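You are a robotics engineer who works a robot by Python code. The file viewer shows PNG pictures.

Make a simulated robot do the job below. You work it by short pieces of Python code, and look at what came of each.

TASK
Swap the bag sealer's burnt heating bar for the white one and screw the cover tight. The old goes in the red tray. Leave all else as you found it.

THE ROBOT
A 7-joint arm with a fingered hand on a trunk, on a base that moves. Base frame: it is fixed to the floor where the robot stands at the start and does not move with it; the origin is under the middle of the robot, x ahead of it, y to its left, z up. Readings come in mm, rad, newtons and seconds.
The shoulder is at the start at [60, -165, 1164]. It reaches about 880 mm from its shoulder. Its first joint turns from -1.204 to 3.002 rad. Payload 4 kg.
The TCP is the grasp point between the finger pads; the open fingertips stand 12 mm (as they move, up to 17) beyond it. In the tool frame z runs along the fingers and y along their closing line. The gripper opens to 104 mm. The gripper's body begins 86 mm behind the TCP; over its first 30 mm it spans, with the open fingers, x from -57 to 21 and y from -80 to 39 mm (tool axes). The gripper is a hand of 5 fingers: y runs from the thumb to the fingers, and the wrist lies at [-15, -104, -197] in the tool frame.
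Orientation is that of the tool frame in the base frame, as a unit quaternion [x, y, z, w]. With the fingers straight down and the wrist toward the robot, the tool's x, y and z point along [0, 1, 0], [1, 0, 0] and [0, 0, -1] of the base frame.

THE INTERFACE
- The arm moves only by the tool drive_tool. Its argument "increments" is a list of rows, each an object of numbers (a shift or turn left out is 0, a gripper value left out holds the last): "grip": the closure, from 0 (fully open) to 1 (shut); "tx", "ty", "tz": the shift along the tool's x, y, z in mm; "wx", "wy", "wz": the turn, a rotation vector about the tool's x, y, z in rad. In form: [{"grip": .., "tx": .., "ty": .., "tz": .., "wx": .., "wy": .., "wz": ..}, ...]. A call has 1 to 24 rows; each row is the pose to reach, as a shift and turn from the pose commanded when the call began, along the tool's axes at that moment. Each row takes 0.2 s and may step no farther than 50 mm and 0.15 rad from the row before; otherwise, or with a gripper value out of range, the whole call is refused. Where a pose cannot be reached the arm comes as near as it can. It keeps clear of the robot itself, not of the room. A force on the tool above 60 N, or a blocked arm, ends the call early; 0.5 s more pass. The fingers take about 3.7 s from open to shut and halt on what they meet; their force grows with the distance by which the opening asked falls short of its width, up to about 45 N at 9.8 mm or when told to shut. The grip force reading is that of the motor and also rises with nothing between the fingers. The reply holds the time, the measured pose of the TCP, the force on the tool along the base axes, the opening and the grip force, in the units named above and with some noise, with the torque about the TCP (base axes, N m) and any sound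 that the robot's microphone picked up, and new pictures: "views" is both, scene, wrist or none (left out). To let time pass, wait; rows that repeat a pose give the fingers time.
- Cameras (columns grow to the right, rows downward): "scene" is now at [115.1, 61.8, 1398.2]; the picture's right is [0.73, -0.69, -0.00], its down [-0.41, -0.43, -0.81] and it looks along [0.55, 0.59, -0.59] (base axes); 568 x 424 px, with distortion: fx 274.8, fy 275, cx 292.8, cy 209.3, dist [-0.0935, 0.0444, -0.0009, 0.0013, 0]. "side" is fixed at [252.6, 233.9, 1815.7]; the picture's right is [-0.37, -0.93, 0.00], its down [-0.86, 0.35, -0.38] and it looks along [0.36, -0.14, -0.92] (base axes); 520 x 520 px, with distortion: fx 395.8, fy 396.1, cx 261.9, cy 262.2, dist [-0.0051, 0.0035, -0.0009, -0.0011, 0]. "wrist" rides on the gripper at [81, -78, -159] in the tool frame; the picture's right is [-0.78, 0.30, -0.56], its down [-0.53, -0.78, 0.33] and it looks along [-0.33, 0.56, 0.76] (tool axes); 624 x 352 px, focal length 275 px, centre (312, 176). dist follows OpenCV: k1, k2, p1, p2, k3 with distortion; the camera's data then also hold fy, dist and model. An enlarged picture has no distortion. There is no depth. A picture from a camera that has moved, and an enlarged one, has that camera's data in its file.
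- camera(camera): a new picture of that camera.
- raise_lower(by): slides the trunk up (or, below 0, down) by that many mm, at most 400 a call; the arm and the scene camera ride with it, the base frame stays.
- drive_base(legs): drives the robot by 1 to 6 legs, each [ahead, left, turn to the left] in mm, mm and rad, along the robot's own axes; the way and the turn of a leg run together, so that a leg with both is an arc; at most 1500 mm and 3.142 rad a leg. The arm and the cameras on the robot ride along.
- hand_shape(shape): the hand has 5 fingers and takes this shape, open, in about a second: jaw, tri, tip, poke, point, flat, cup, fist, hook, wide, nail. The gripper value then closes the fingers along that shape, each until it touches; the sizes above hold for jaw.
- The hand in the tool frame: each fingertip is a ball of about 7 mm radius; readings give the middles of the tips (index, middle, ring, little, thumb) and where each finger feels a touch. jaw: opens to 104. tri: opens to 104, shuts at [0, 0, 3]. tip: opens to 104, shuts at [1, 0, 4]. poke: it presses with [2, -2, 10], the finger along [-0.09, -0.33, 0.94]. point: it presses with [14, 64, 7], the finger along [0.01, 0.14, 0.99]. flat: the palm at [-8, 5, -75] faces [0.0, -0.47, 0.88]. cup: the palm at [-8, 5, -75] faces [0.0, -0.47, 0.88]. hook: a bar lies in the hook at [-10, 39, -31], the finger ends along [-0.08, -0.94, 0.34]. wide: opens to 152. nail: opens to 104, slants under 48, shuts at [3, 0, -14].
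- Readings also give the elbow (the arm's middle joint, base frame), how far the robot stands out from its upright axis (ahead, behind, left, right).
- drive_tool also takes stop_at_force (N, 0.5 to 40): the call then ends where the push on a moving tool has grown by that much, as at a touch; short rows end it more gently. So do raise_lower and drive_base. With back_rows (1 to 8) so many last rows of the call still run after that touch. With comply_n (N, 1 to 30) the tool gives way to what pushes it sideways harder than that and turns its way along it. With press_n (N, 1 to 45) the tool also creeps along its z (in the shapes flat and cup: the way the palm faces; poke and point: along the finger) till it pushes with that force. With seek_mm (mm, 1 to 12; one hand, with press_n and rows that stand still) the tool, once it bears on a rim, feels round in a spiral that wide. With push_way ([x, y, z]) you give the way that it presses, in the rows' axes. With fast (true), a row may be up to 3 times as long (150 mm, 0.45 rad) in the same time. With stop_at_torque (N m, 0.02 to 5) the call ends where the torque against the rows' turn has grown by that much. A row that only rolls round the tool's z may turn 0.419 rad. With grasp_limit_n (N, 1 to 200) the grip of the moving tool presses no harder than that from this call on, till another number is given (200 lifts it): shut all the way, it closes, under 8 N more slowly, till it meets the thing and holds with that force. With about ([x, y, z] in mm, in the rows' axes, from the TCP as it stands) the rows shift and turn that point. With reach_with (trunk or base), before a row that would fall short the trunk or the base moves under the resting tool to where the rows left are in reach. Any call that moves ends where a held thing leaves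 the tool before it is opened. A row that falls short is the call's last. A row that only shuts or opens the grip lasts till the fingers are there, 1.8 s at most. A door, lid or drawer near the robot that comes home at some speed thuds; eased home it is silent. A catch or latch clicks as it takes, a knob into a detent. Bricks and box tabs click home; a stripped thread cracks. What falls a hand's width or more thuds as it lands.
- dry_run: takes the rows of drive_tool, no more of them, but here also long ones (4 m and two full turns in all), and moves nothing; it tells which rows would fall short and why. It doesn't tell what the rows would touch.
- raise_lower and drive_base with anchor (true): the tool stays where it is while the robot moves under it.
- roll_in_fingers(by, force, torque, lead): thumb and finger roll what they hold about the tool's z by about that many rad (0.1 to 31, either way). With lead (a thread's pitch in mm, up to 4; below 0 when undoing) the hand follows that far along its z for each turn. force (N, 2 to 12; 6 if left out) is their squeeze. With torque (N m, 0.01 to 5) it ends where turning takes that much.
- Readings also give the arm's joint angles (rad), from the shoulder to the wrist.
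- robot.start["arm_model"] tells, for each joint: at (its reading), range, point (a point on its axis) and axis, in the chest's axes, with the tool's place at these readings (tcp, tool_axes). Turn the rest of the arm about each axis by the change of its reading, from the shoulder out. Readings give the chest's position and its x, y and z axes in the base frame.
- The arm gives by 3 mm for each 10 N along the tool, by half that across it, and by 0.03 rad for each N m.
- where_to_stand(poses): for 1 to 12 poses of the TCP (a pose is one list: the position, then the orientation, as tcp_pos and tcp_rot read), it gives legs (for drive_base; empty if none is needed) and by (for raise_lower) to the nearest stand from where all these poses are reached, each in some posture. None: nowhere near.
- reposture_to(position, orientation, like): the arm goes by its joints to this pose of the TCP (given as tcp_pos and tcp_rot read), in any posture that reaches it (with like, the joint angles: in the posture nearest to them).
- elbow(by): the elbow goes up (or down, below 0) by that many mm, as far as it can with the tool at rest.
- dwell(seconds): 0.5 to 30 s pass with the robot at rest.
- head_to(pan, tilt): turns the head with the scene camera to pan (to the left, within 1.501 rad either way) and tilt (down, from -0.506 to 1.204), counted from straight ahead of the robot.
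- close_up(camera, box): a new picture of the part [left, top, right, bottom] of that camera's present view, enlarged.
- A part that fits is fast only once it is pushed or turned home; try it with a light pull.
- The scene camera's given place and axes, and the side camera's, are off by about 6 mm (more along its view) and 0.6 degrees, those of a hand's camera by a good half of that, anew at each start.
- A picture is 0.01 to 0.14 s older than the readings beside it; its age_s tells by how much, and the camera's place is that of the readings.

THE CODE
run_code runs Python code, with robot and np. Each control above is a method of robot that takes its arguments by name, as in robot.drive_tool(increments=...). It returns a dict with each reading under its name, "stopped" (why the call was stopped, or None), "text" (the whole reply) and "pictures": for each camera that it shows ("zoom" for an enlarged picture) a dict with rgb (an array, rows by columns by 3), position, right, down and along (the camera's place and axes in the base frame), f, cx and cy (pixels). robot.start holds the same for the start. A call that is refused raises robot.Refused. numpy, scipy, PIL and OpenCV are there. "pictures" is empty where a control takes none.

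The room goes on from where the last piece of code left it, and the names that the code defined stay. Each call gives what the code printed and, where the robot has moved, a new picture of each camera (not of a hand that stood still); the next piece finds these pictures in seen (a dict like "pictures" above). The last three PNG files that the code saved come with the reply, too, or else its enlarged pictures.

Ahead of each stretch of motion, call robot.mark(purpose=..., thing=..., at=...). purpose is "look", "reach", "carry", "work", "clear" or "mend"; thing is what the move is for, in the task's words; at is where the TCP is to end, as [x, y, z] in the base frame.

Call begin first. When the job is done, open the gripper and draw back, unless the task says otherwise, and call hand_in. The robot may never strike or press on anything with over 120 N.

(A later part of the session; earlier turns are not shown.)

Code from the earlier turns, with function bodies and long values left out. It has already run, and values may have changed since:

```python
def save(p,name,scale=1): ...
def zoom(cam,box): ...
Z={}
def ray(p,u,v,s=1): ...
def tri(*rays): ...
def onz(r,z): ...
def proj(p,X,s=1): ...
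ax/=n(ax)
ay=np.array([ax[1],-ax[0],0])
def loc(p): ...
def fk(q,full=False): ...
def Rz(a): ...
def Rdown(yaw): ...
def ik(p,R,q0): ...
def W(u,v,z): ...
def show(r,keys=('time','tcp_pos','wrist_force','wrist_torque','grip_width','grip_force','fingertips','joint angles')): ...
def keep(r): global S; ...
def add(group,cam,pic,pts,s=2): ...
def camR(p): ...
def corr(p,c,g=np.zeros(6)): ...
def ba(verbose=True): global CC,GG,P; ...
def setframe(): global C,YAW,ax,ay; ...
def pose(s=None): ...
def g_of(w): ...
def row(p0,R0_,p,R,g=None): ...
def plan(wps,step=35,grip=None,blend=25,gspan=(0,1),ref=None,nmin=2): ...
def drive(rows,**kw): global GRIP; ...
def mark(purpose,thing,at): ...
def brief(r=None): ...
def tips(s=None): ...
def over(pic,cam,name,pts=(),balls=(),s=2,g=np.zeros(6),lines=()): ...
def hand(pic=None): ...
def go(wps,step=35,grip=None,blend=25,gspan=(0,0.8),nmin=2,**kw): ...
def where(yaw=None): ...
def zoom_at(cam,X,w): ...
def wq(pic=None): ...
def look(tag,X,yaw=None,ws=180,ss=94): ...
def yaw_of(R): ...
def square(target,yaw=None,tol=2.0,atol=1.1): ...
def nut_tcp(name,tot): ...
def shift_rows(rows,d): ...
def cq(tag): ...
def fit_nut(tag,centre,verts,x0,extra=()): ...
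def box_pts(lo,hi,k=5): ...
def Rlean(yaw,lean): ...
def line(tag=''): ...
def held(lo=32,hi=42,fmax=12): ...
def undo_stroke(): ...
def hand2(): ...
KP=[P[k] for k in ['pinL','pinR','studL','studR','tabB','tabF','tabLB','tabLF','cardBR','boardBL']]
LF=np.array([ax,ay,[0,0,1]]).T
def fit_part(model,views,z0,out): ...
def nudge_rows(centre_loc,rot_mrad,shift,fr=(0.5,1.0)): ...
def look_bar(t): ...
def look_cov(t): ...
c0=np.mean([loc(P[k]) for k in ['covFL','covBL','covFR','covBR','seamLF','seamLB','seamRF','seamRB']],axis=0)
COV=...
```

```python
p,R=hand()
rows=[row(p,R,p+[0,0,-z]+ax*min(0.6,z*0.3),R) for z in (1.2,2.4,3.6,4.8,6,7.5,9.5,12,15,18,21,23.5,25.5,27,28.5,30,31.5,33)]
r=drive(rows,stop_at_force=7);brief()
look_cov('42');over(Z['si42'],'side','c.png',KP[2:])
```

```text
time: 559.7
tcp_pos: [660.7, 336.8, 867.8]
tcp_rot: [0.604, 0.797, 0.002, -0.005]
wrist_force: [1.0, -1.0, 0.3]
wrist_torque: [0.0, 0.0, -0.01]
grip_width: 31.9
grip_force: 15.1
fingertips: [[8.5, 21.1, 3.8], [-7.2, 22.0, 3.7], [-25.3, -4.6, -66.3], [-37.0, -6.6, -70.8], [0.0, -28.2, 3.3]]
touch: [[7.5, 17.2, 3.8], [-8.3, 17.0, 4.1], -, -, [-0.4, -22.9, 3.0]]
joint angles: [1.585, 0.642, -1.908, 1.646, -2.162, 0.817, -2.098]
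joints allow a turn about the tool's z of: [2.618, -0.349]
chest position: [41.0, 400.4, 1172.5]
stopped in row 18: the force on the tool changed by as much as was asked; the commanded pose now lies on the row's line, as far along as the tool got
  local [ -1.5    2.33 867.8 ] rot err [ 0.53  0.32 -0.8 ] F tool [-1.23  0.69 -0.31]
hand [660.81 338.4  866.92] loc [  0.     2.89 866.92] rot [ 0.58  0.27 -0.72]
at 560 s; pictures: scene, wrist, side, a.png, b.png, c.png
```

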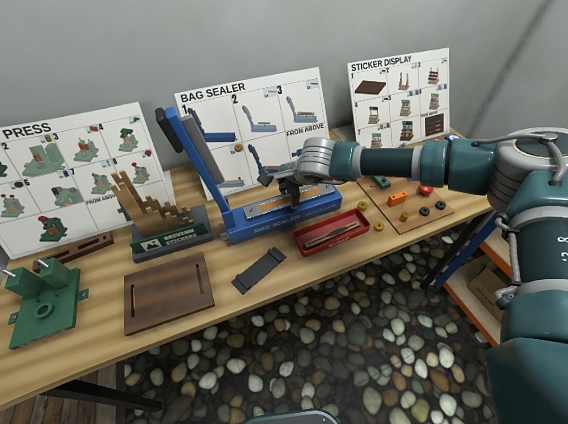

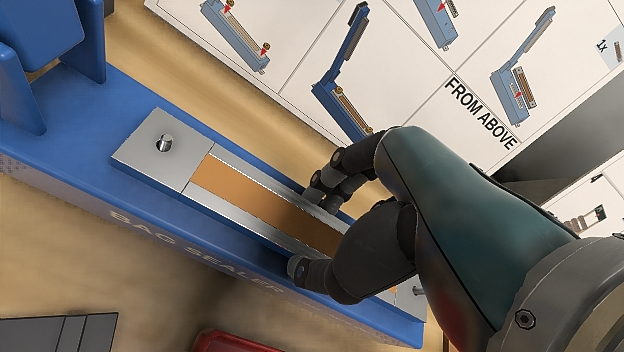

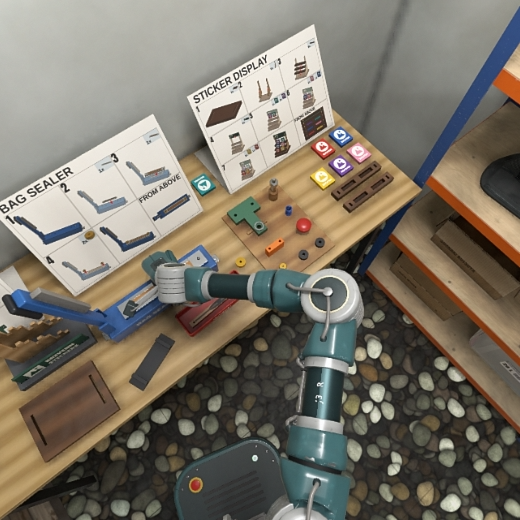

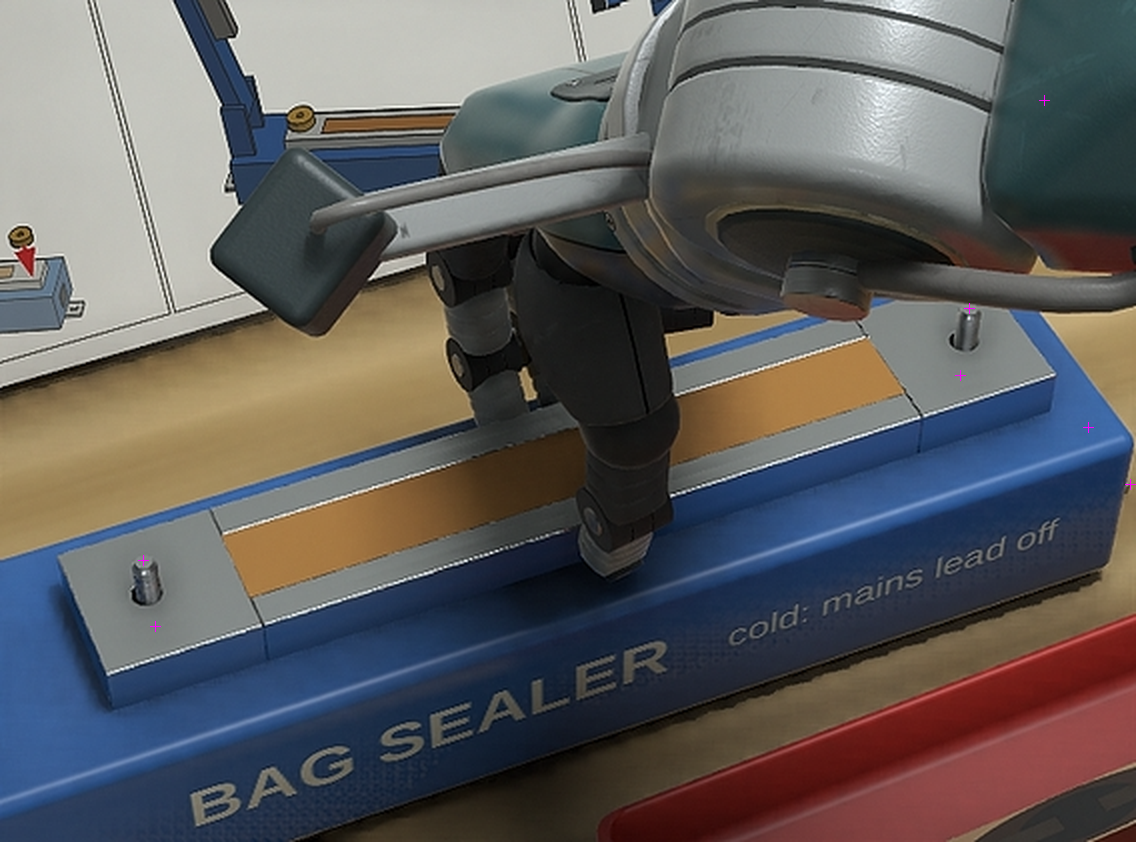

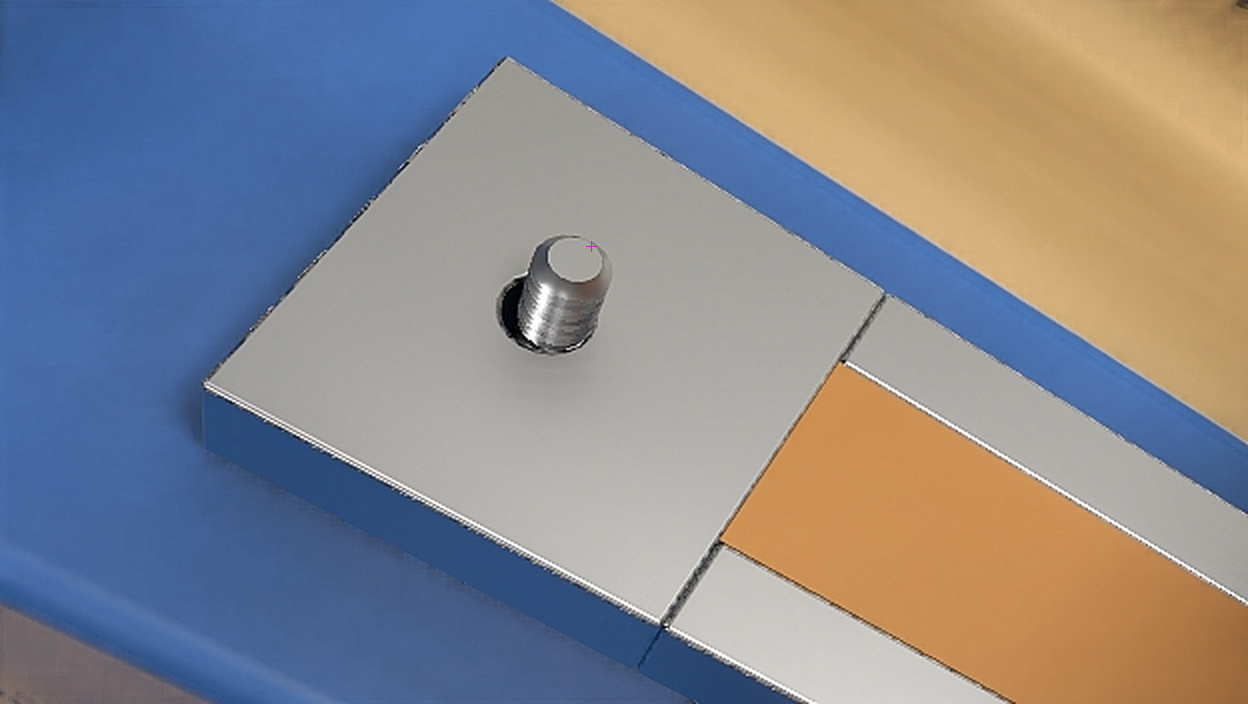

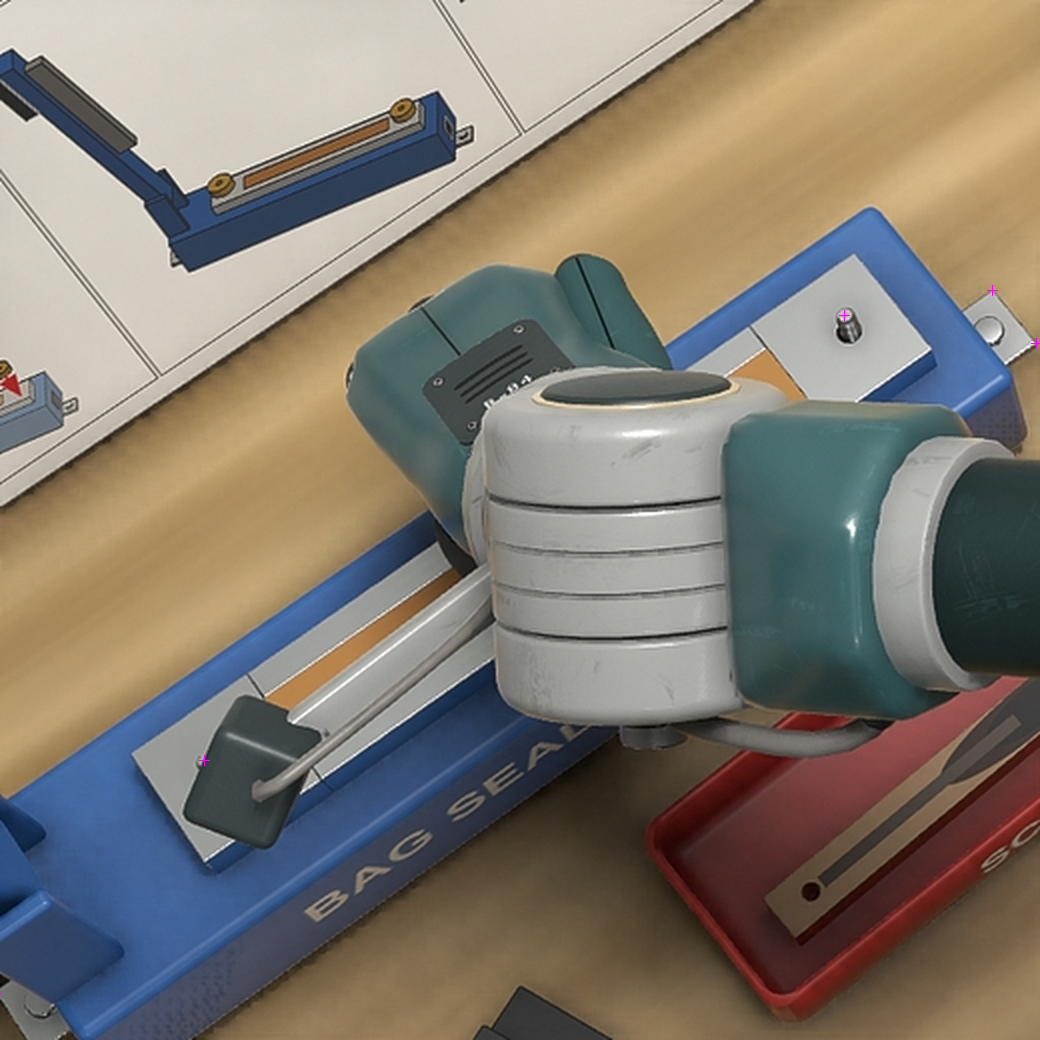

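```python
nR0,e=tri(ray(cq('si20'),425,402,2),ray(cq('s19'),367,182,2));print(nR0,e)
nL0=onz(ray(cq('s20n'),727,598,2),nR0[2]);print(loc(nL0),loc(onz(ray(cq('s20n'),453,267,2),nR0[2])),loc(nR0))
def flats(tag,c,uvs):
    a=[np.arctan2(*(onz(ray(cq(tag),*uv,2),c[2])-c)[1::-1]) for uv in uvs];m=np.mean(np.exp(12j*np.array(a)));return (np.degrees(np.angle(m))/12+15)%30,abs(m)
fL=flats('s20n',nL0,[(712,533),(756,538),(792,558),(808,630),(745,665),(700,658),(662,637),(643,603),(650,566)]);print(fL)
p,R=hand2()
mark('clear','cover',W(-15,-8,905))
r=drive([{'grip':g_of(54)}]+plan([(p+[0,0,28],None),(W(-15,-8,905),None)],step=22,blend=12,ref=(p,R)));line()
mark('reach','left cover nut',nL0)
r=keep(robot.hand_shape(shape='tip'));GRIP=0.0
yl=fL[0] if fL[0]<15 else fL[0]-30
rows=plan([(W(-170,-115,905),Rdown(yl+2)),(nL0+[0,0,55],Rdown(yl)),(nL0+[0,0,22],None)],step=32,grip=g_of(42),gspan=(0,0.7),blend=35,ref=hand2())
r=drive(rows);line()
p,R=look('43',nL0,yl);print(R.T@(nL0-p))
Z['si43']=zoom_at('side',W(0,0,867),118);over(Z['si43'],'side','c.png',[P[k] for k in ['covFL','covBL','covFR','covBR','covFLb','covFRb']])
```

```text
[661.64 129.91 813.43] [0.07, 0.07]
[-201.5  -136.67  813.43] [-200.28  -55.4   813.43] [-200.16  -55.47  813.43]
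(np.float64(9.499324719539295), np.float64(0.9104980660130985))
 t 562.2 [654.1 322.5 907.7] yaw 15.7 Ft [-0.16  0.17  1.4 ] Tz 0.0 w 53.9 gf 0.0 [8.7, 34.0, 3.9] [0.6, -35.3, 2.6] touch None  
 t 565.9 [582.6 103.8 833.1] yaw 9.5 Ft [-0.11 -0.53  0.3 ] Tz 0.0 w 42.1 gf 0.1 [1.5, 28.5, 4.0] [-0.4, -28.8, 3.0] touch None  
hand [584.   105.27 832.45] loc [-201.75 -136.92  832.45] rot [ 0.05 -0.16  0.15]
[ 0.27  0.16 19.02]
at 566 s; pictures: scene, wrist, side, a.png, b.png, c.png
```

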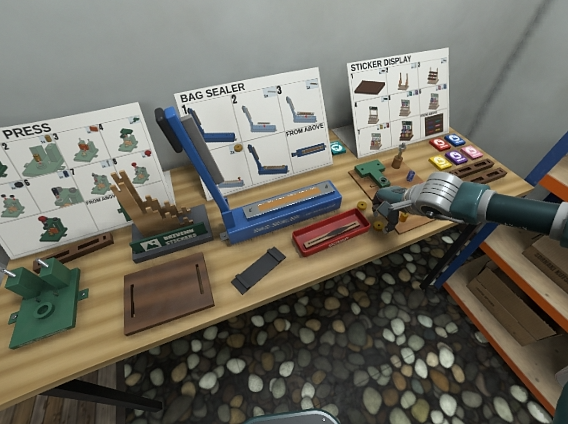

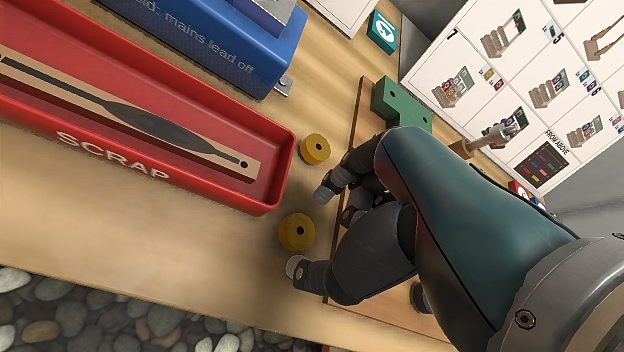

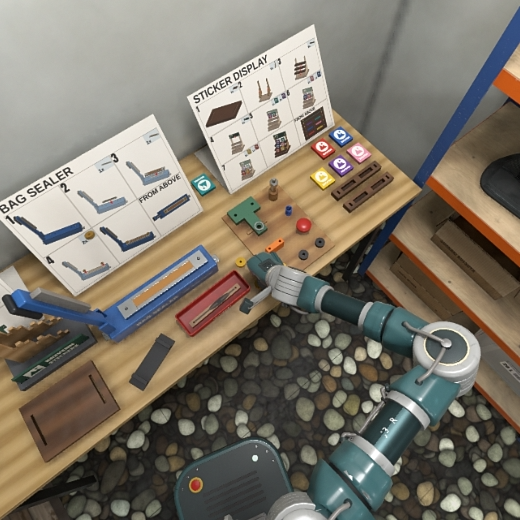

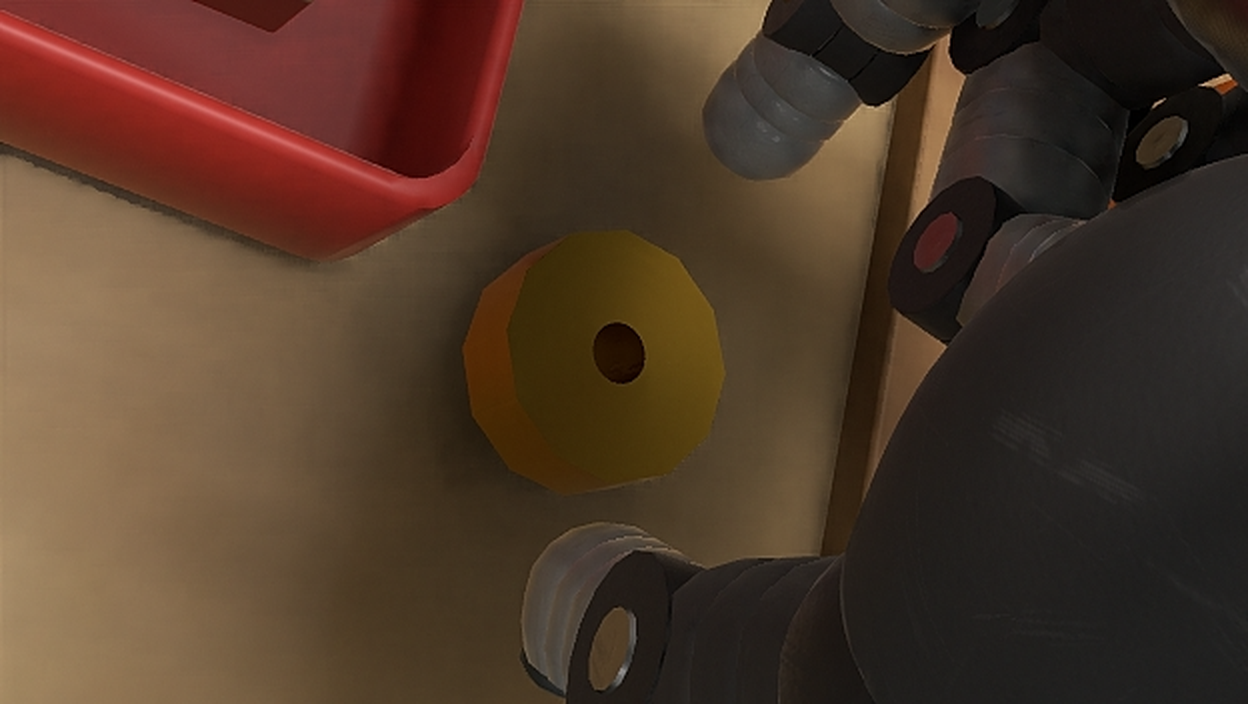

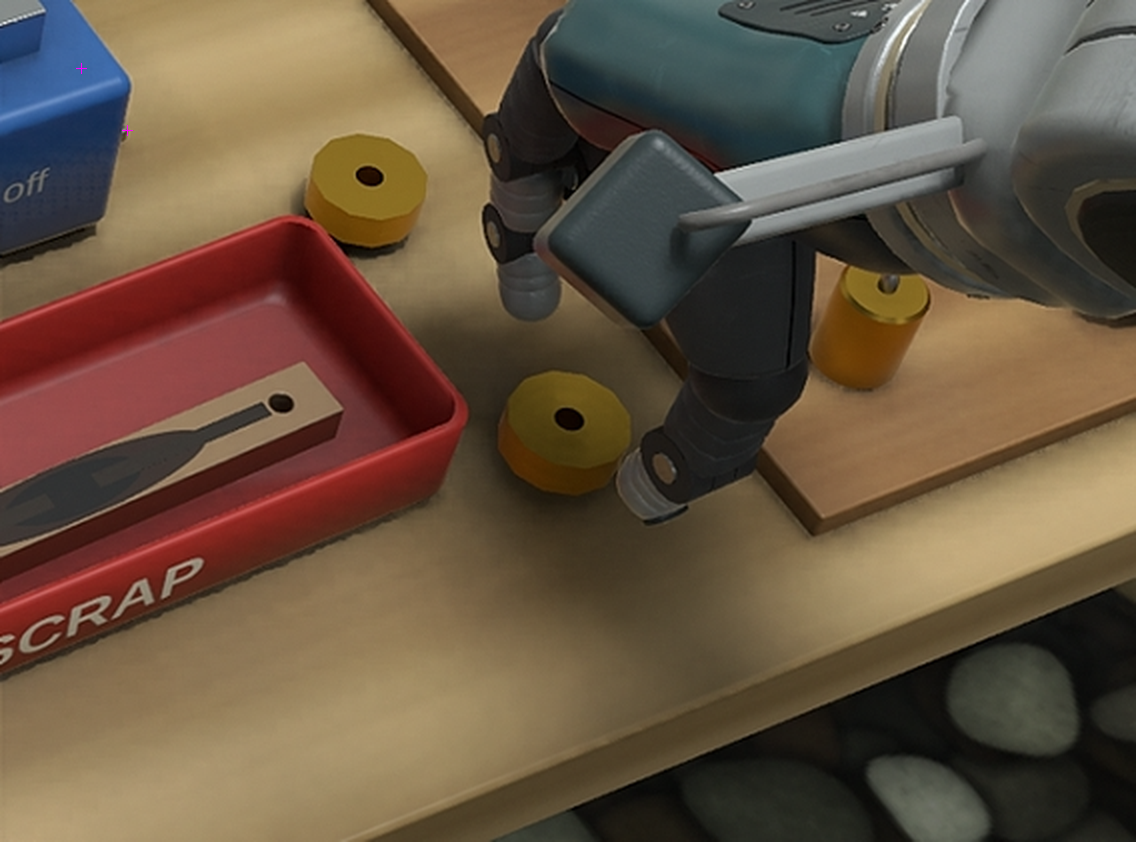

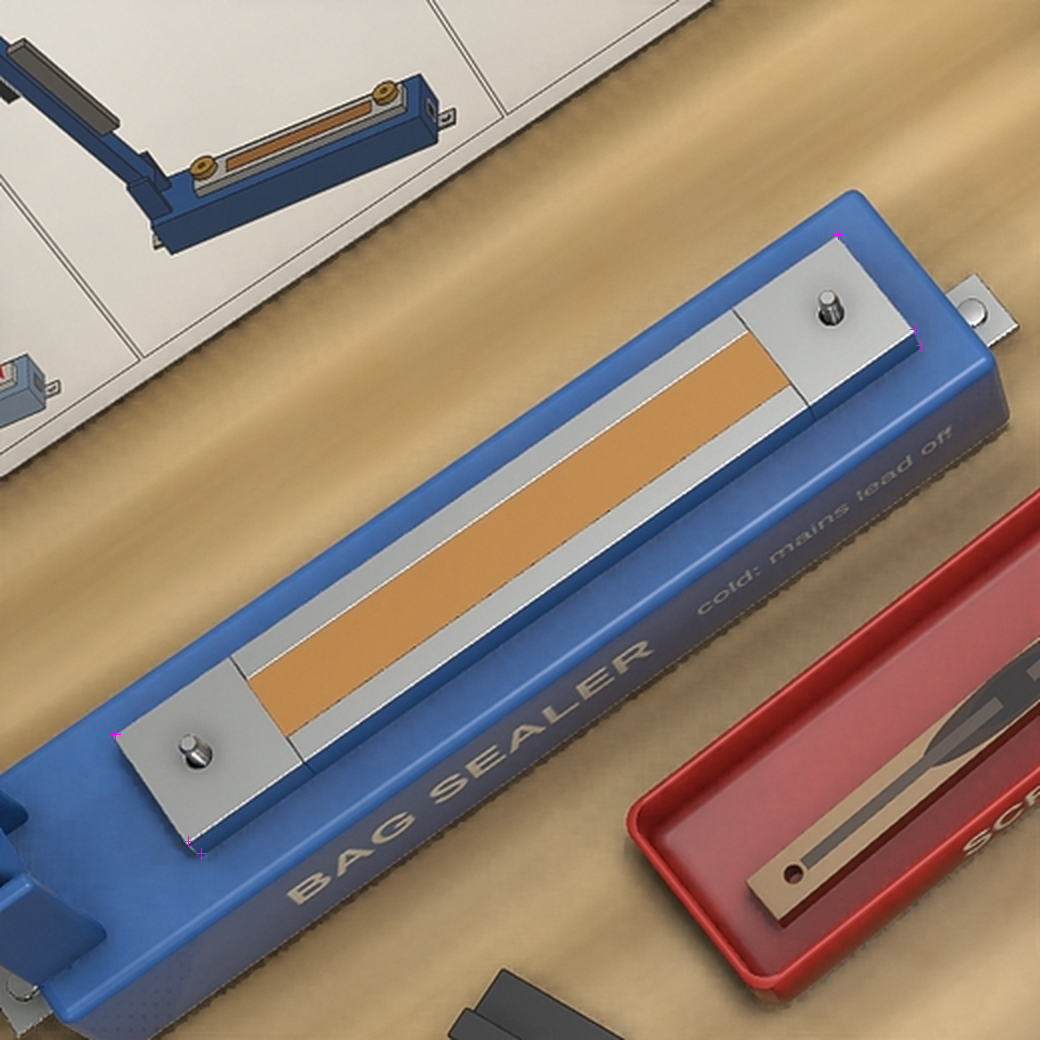

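```python
d=onz(ray(wq(Z['w43']),619,353,2),19.3);print(d)
t=d-np.array([0.7,0,-0.6])
r=drive([{'tx':t[0]*a,'ty':t[1]*a,'tz':t[2]*a,'grip':g_of(42-5*a)} for a in (0.2,0.55,0.82,0.95,1)],stop_at_force=5);line();where(yl)
r=drive([{'grip':1.0},{'grip':1.0}],grasp_limit_n=8);line()
Z['w44']=zoom('wrist',[230,180,390,270]);Z['s44']=zoom_at('scene',nL0,80);save(Z['w44'],'a.png',2);save(Z['s44'],'b.png',2)
```

```text
[ 1.56  0.05 19.3 ]
 t 567.3 [581.4 104.7 813.8] yaw 9.5 Ft [-0.92  0.05 -0.1 ] Tz -0.02 w 37.7 gf 0.0 [-0.4, 25.9, 4.3] [0.0, -27.2, 2.5] touch None  
hand [583.68 104.66 812.94] loc [-202.25 -137.39  812.94] rot [ 0.1  -0.07 -0.07]
 t 569.0 [581.3 104.6 813.7] yaw 9.5 Ft [-0.06 -0.07 -0.35] Tz 0.02 w 23.1 gf 8.2 [0.5, 18.8, 4.6] [0.1, -17.2, 3.5] touch [[1.0, 14.1, 2.8], [0.2, -12.3, 2.6]]
at 569 s; pictures: scene, wrist, side, a.png, b.png
```

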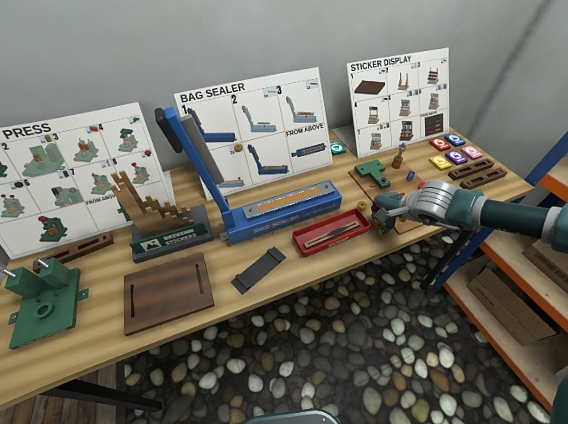

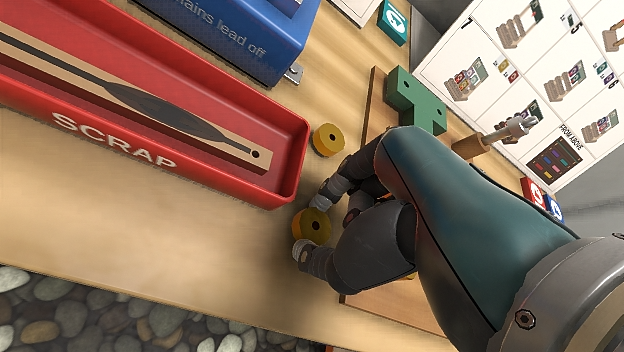

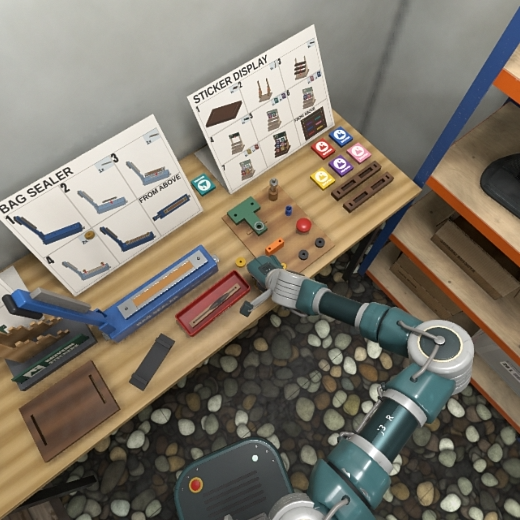

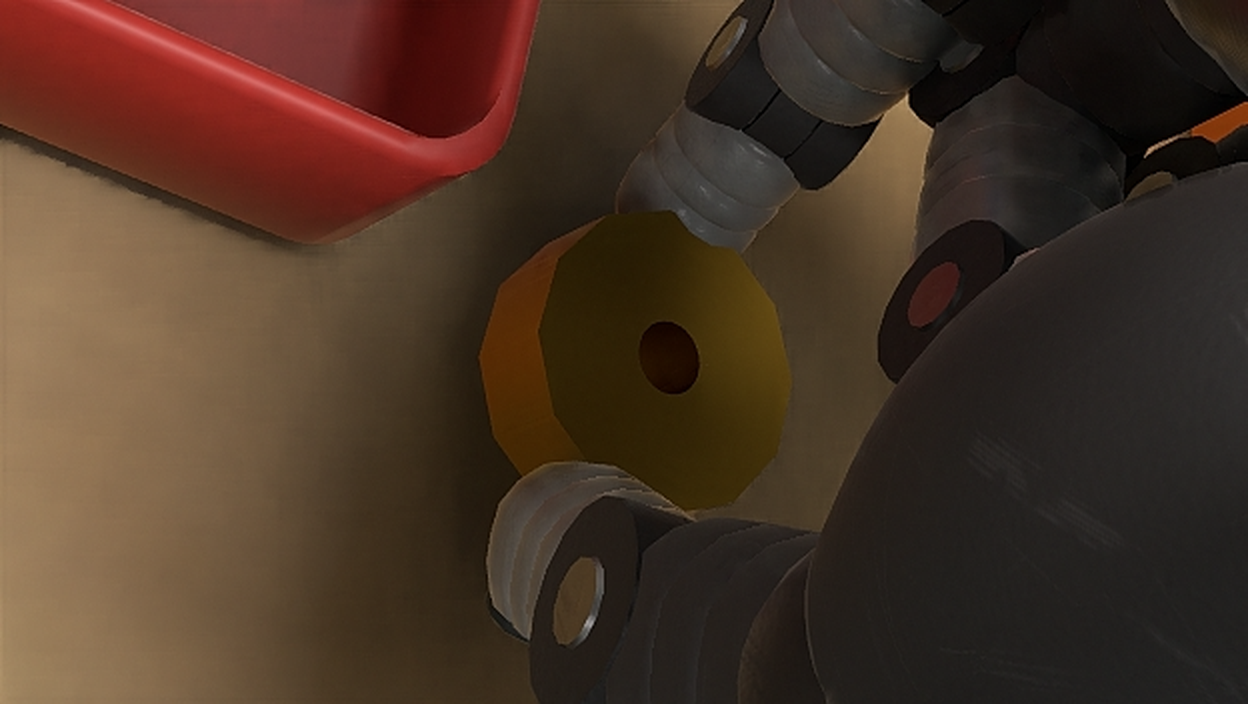

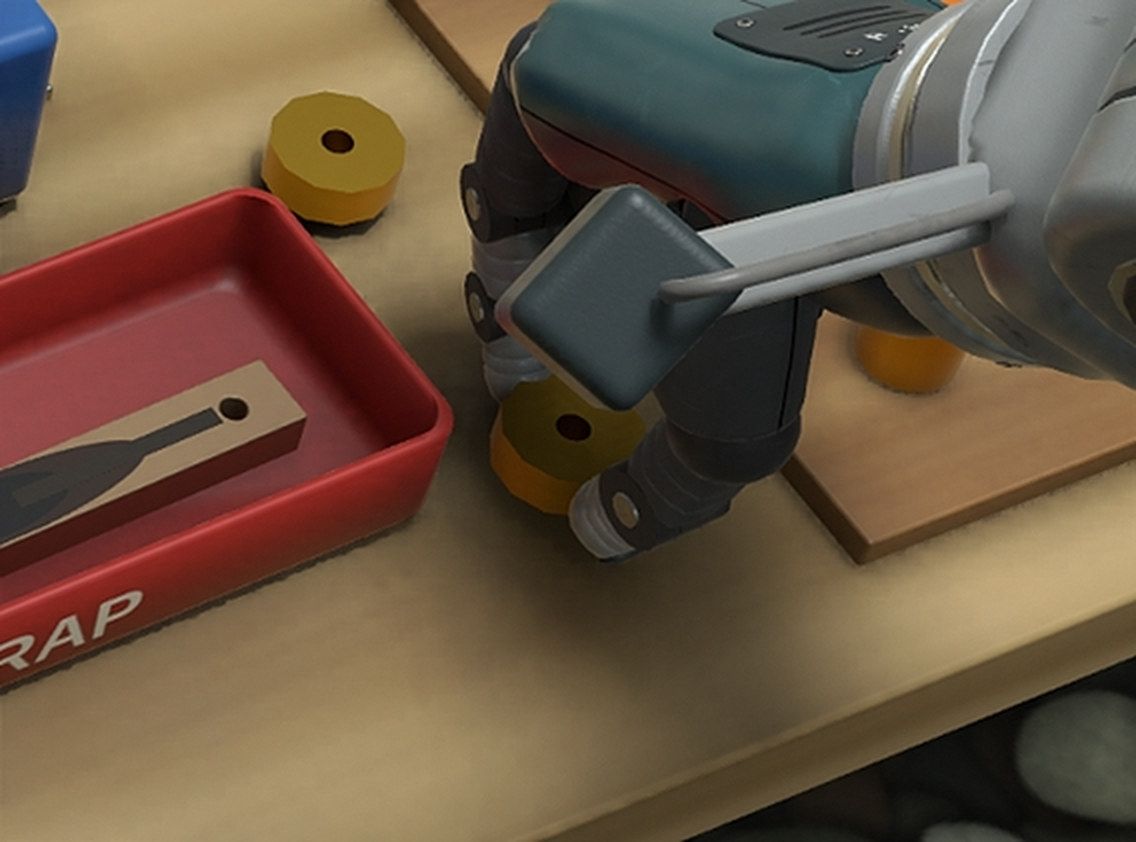

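```python
inh=onz(ray(wq(Z['w44']),669,357,2),-0.3);print(inh)
Rn=Rdown(45);hov=np.array([*P['studL'][:2],895.5])-Rn@inh
mark('carry','left cover nut',hov-[0,0,9])
p,R=hand2()
rows=plan([(p+[0,0,50],None),(W(40,-50,915),Rdown(35)),(hov+[0,0,20],Rn),(hov,None)],step=40,blend=30,ref=(p,R))
t=robot.dry_run(increments=rows)['text'];print(len(rows),t)
if t.startswith('every'):
    r=drive(rows);line()
def look_nut(t,X):
    Z['s'+t]=zoom_at('scene',X,70);Z['w'+t]=zoom('wrist',[230,180,390,270]);where(0)
    kp=[P[k] for k in ['covFL','covBL','covFR','covBR','studL','studR','seamLF','seamRF','seamRB','seamLB']]
    over(Z['s'+t],'scene','a.png',kp);over(Z['w'+t],'wrist','b.png',kp)
look_nut('45',P['nutL'])
```

```text
[ 0.77  0.35 -0.3 ]
13 every row is in reach
fingertips at the last pose, as now bent (base frame): [[642.0, 456.0, 890.0], [633.0, 434.0, 948.0], [641.0, 420.0, 956.0], [648.0, 411.0, 961.0], [616.0, 430.0, 891.0]]
 t 572.1 [628.3 442.8 893.6] yaw 45.0 Ft [0.28 0.42 0.2 ] Tz 0.01 w 23.0 gf 8.5 [0.5, 18.8, 4.6] [0.3, -17.1, 1.9] touch [[1.4, 14.4, 4.0], [0.3, -12.0, 3.3]]  
hand [631.5  442.55 891.75] loc [108.19   4.34 891.75] rot [-0.   -0.23 44.98]
at 572 s; pictures: scene, wrist, side, a.png, b.png
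```

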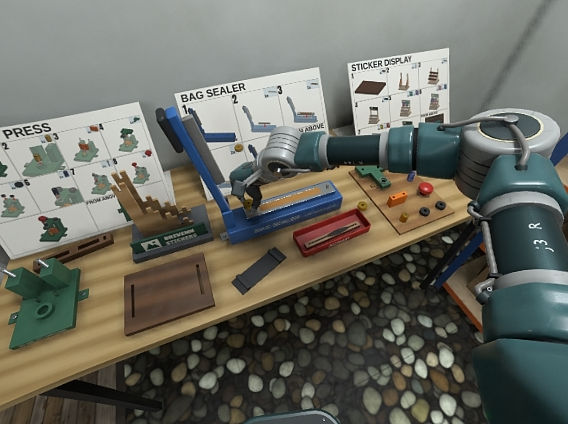

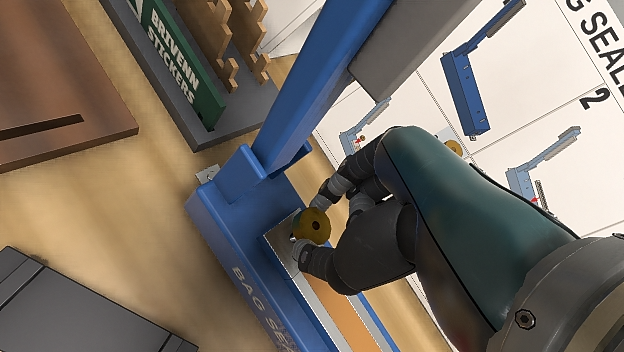

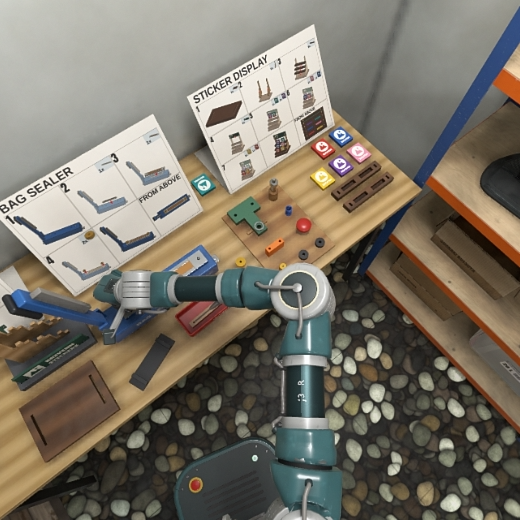

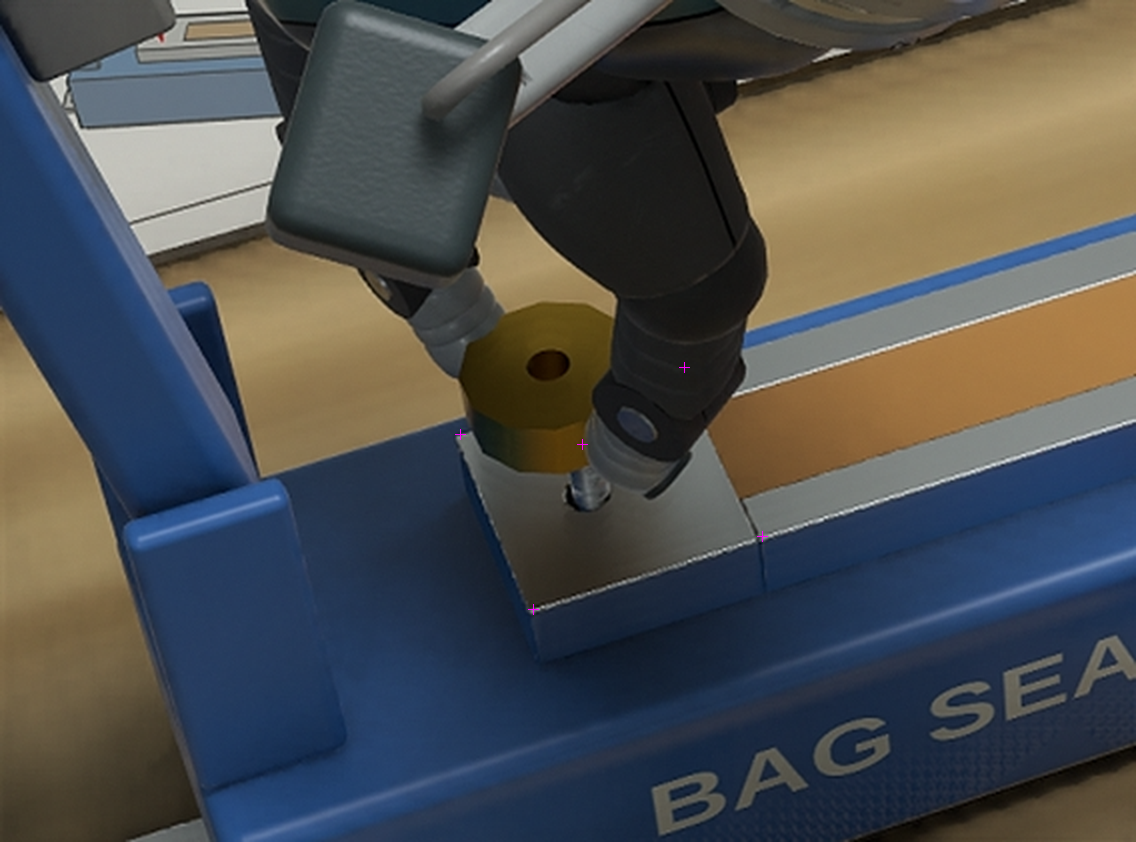

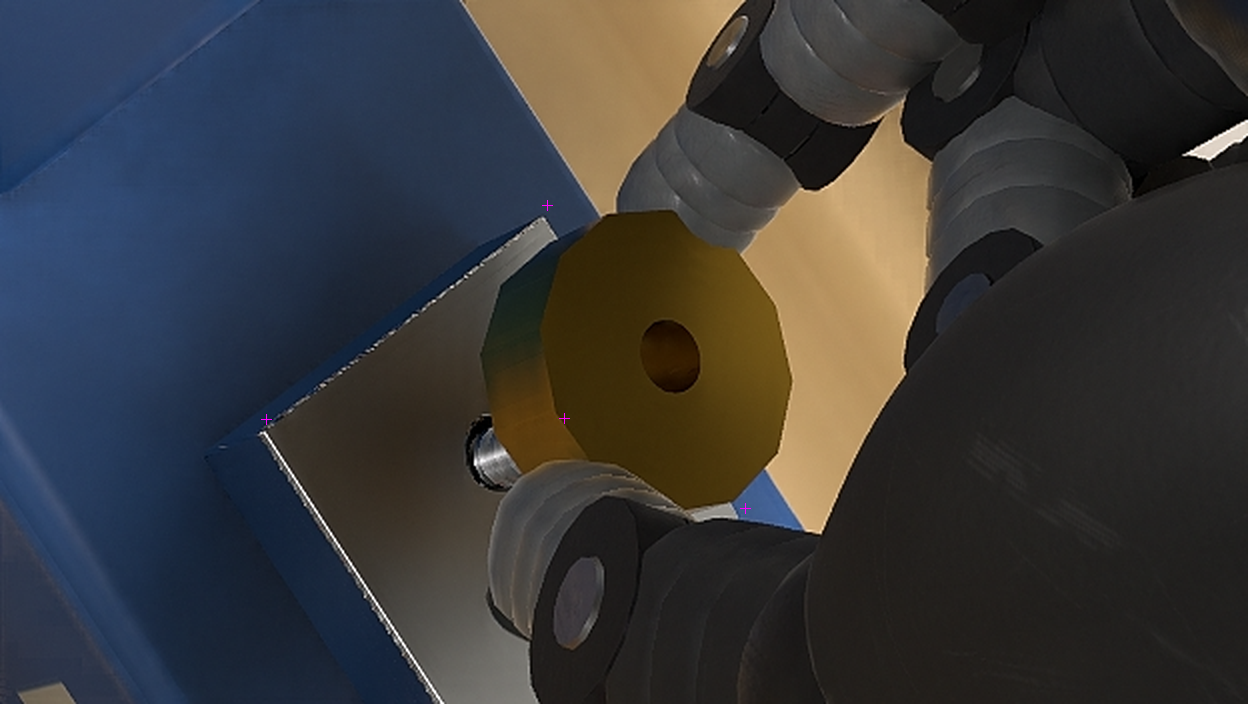

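```python
for k,uv in {'covBL':(115,735),'covFL':(187,843),'covBR':(837,236),'covFR':(913,331),'seamLF':(303,762),'seamLB':(231,656),'seamRF':(809,404),'seamRB':(733,309)}.items():
    print(k,loc(onz(ray(cq('si43'),*uv,2),867.05))-loc(P[k]))
for k in ['covBL','covFL','covBR','covFR','seamLF','seamLB','seamRF','seamRB','covFLb','covFRb','orRB','orRF','seamLFb','seamRFb']: P['n'+k]=P[k]+0.6*ax-0.1*ay
def nut_model(a0):
    m={'c':(0,0,0)}
    for i in range(12):
        a=np.radians(a0+30*i);m['t%d'%i]=(14.1*np.cos(a),14.1*np.sin(a),0);m['b%d'%i]=(14.1*np.cos(a),14.1*np.sin(a),-12)
    return m
def fit_nut2(t,sc,wr,tops,bots,X0):
    # vertex phase from the wrist picture
    q=cq('w'+t);c=onz(ray(q,*wr['c'],2),X0[2]);an=lambda uv,z,c:np.degrees(np.arctan2(*(loc(onz(ray(q,*uv,2),z))-loc(c))[1::-1]))
    a=[an(uv,X0[2],c) for uv in tops];a0=np.degrees(np.angle(np.mean(np.exp(12j*np.radians(a)))))/12
    m=nut_model(a0);off=loc(X0)*[1,1,0];wr=dict(wr)
    for uv,x in zip(tops,a): wr['t%d'%(round((x-a0)/30)%12)]=uv
    for uv in bots: wr['b%d'%(round((an(uv,X0[2]-12,c)-a0)/30)%12)]=uv
    return fit_part(m,{'scene':[('s'+t,sc)],'wrist':[('w'+t,wr)]},X0[2],{'top':(0,0,0),'bot':(0,0,-12)})
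o=fit_nut2('45',{'c':(548,365),'ncovBL':(456,436),'ncovFL':(529,612),'nseamLF':(760,538),'ncovFLb':(539,662)},{'c':(670,356),'ncovBL':(543,216),'ncovFL':(260,433),'ncovFLb':(204,458)},
 [(608,214),(676,210),(738,251),(778,308),(792,383),(778,454),(737,501),(554,410),(541,333),(559,260)],[(497,286),(481,357),(494,432)],W(108,4,892.5))
```

```text
covBL [ 0.26 -0.11  0.02]
covFL [ 0.61 -0.08  0.04]
covBR [ 0.74 -0.16  0.01]
covFR [ 0.89  0.17 -0.01]
seamLF [ 1.09 -0.34 -0.04]
seamLB [ 0.59 -0.43  0.06]
seamRF [ 0.44  0.3  -0.15]
seamRB [ 0.66 -0.39  0.08]
res s45 c [2.42 1.55]
res s45 ncovFLb [-2.14 -0.76]
res w45 ncovBL [-0.9   2.61]
res w45 ncovFLb [-0.04 -2.32]
res w45 t0 [3.51 1.71]
res w45 t2 [-1.33 -4.34]
res w45 t4 [ 2.46 -0.9 ]
res w45 t6 [-3.65 -0.91]
res w45 t10 [-0.62 -2.57]
res w45 t11 [ 2.51 -1.28]
res w45 b11 [1.63 2.39]
res w45 b10 [-3.41  0.44]
res w45 b9 [-3.56  2.56]
part [109.58   7.87 889.42] rot mrad [18.94 21.56  8.36] sd [0.12 0.35 0.53 6.74 6.45 4.03] cams [-0.06  0.01  0.88 -0.45  0.07  2.41  0.25 -1.83 -0.21  0.27 -0.36 -0.07]
{'top': array([109.58,   7.87, 889.42]), 'bot': array([109.32,   8.1 , 877.43])}
at 572 s; pictures: none, as the robot has not moved
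```

```python
def nut_est(t,sc,wr,z):
    out=[]
    for tag,pts in (('s'+t,sc),('w'+t,wr)):
        if 'c' not in pts: continue
        q=cq(tag);e=np.mean([onz(ray(q,*uv,2),P[k][2])-P[k] for k,uv in pts.items() if k!='c'],axis=0)
        out.append(loc(onz(ray(q,*pts['c'],2),z)-e))
    return out
for z in (892,893.5):print(nut_est('45',{'c':(548,365),'ncovBL':(456,436),'ncovFL':(529,612),'nseamLF':(760,538)},{'c':(670,356),'ncovBL':(543,216),'ncovFL':(260,433)},z))
print('ref 17',nut_est('17',{'c':(572,415),'covBL':(483,434),'covFL':(537,566),'seamLF':(713,511)},{'c':(645,355),'covBL':(584,178),'covFL':(335,365)},886.3), loc(hand(Z['w17'])[0]))
r=drive(nudge_rows((110,5,892),(0,0,0),(-2.1,-4.7,0.5)));line()
look_nut('46',P['nutL'])
```

```text
[array([110.3 ,   6.09, 892.  ]), array([110.24,   5.57, 892.  ])]
[array([110.54,   4.72, 893.5 ]), array([110.58,   4.49, 893.5 ])]
ref 17 [array([107.98,   0.1 , 886.3 ]), array([108. ,  -0.6, 886.3])] [108.55  -0.93 883.39]
 t 572.8 [625.8 439.7 895.1] yaw 45.1 Ft [ 0.28 -0.42 -0.  ] Tz 0.0 w 23.0 gf 7.5 [0.5, 18.8, 4.6] [0.3, -17.1, 1.9] touch [[0.6, 14.0, 3.6], [0.4, -11.7, 2.8]]  
hand [627.22 441.64 893.36] loc [108.53  -0.03 893.36] rot [-0.39  0.05 45.09]
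at 573 s; pictures: scene, wrist, side, a.png, b.png
```

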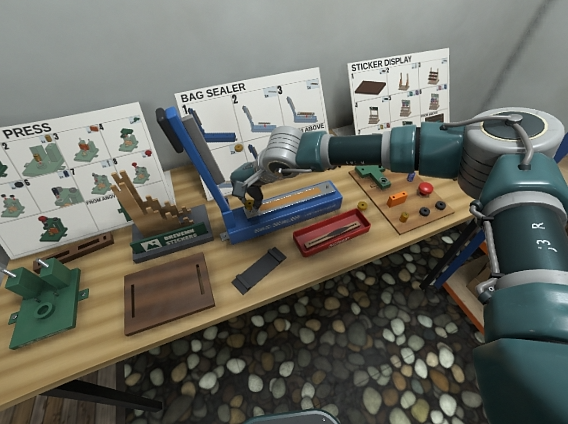

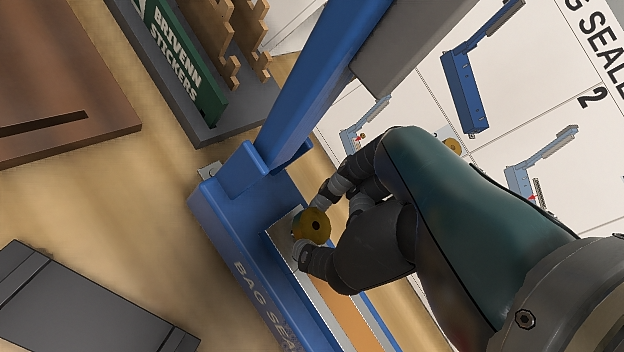

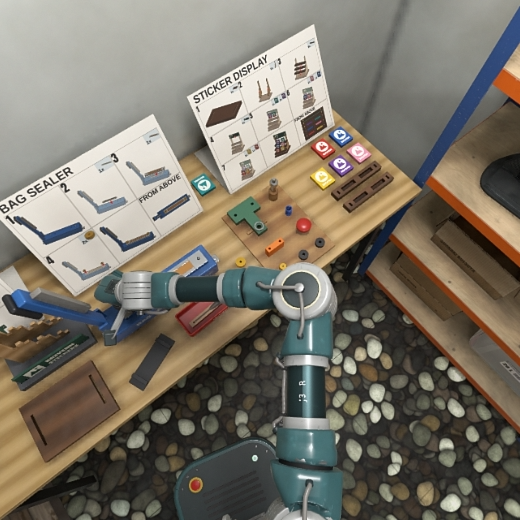

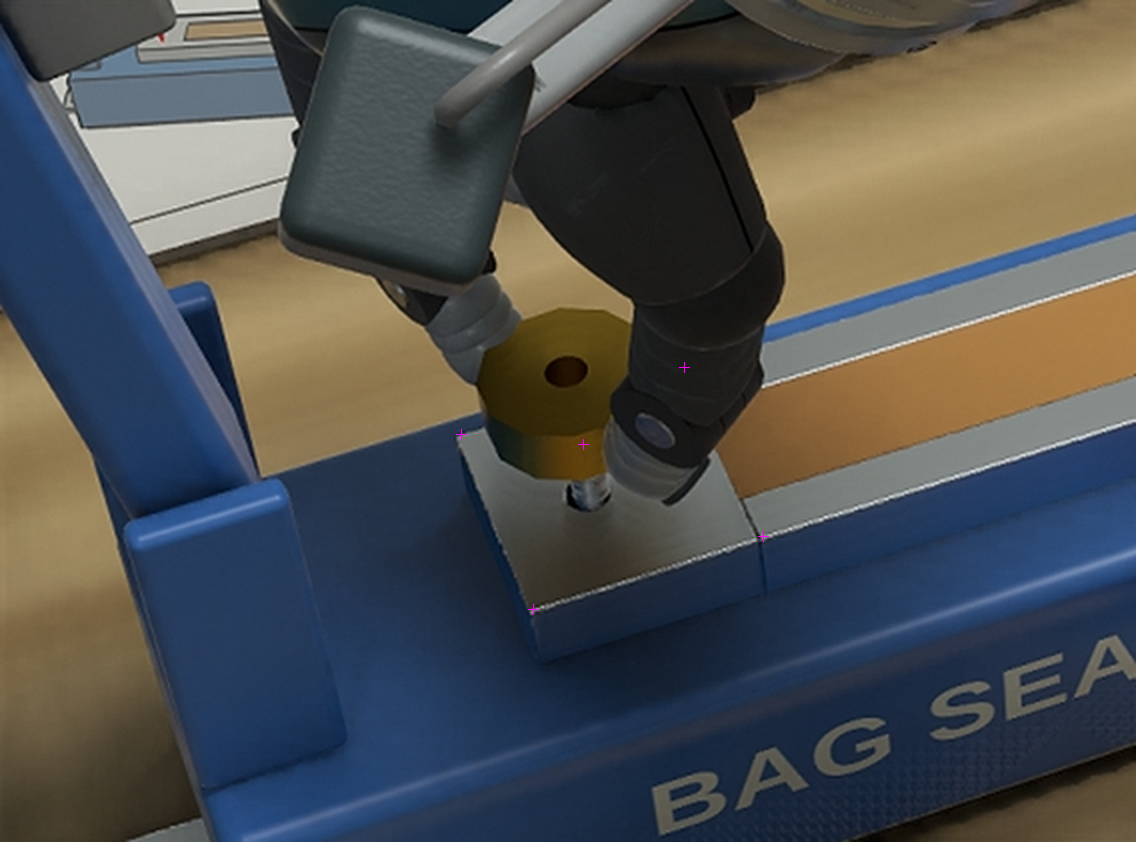

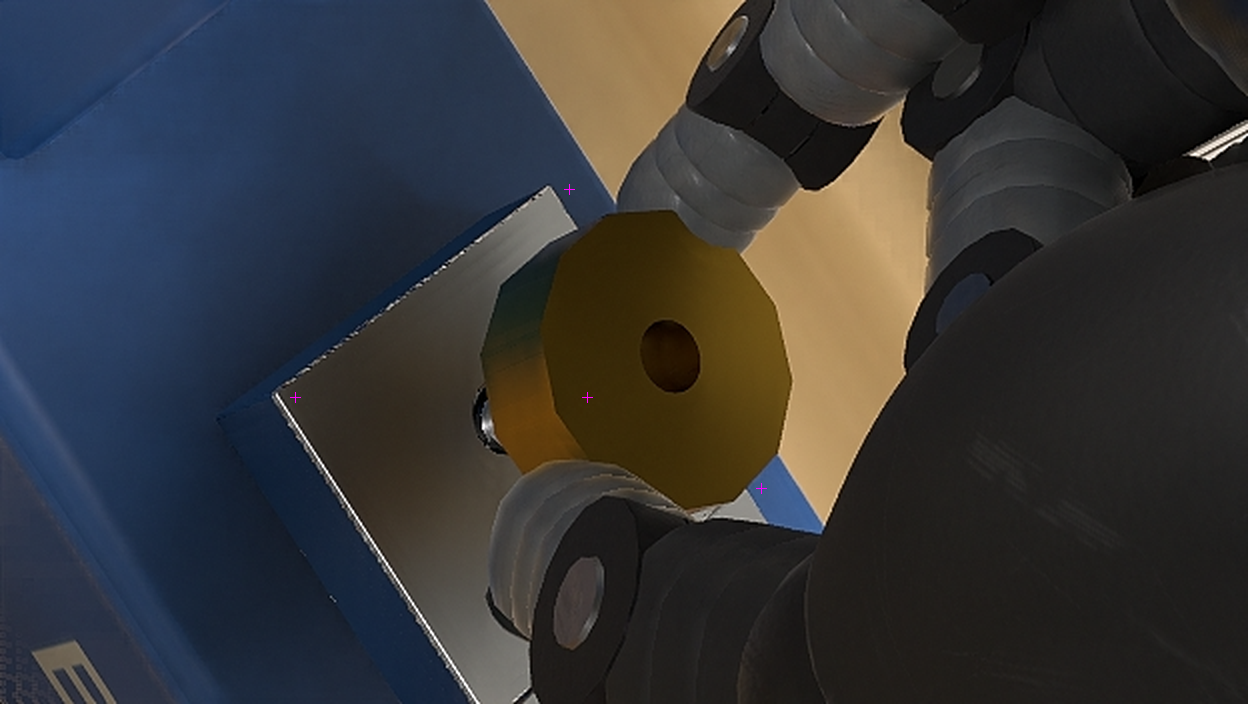

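```python
for z in (893.6,895):print(nut_est('46',{'c':(566,372),'ncovBL':(456,436),'ncovFL':(529,612),'nseamLF':(760,538)},{'c':(670,356),'ncovBL':(549,185),'ncovFL':(273,395)},z))
```

```text
[array([108.41,   2.13, 893.6 ]), array([108.45,   1.83, 893.6 ])]
[array([108.64,   0.85, 895.  ]), array([108.77,   0.83, 895.  ])]
at 573 s; pictures: none, as the robot has not moved
```

```python
p,R=hand()
rows=[row(p,R,p+[0,0,-z]+LF@np.array([-0.3,-1.2,0])*min(1,z/1.5),R) for z in (0.8,1.6,2.6,3.6,4.6,5.6,6.6,7.6,8.6,9.6,10.6,11.6)]
r=drive(rows,stop_at_force=3.5);brief()
look_nut('47',P['nutL'])
```

```text
time: 574.8
tcp_pos: [624.5, 436.3, 892.4]
tcp_rot: [0.383, 0.924, -0.003, 0.002]
wrist_force: [-0.3, 0.2, 0.1]
wrist_torque: [0.01, 0.02, 0.0]
grip_width: 22.9
grip_force: 7.7
fingertips: [[0.9, 18.0, 3.7], [-9.4, -2.1, -59.1], [-25.3, -3.5, -64.7], [-37.0, -4.5, -71.8], [0.3, -18.1, 3.3]]
touch: [[-0.3, 13.9, 4.2], -, -, -, [-0.5, -11.9, 2.7]]
joint angles: [1.628, 0.51, -1.892, 1.634, -1.859, 0.686, -2.63]
joints allow a turn about the tool's z of: [3.142, -0.175]
chest position: [41.0, 401.6, 1173.6]
stopped in row 7: the force on the tool changed by as much as was asked; the commanded pose now lies on the row's line, as far along as the tool got
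  local [104.18  -4.15 892.4 ] rot err [-0.42  0.02 28.49] F tool [ 0.35 -0.07 -0.1 ]
hand [626.6  437.72 891.6 ] loc [104.95  -1.73 891.6 ] rot [-0.28  0.09 45.02]
at 575 s; pictures: scene, wrist, side, a.png, b.png
```

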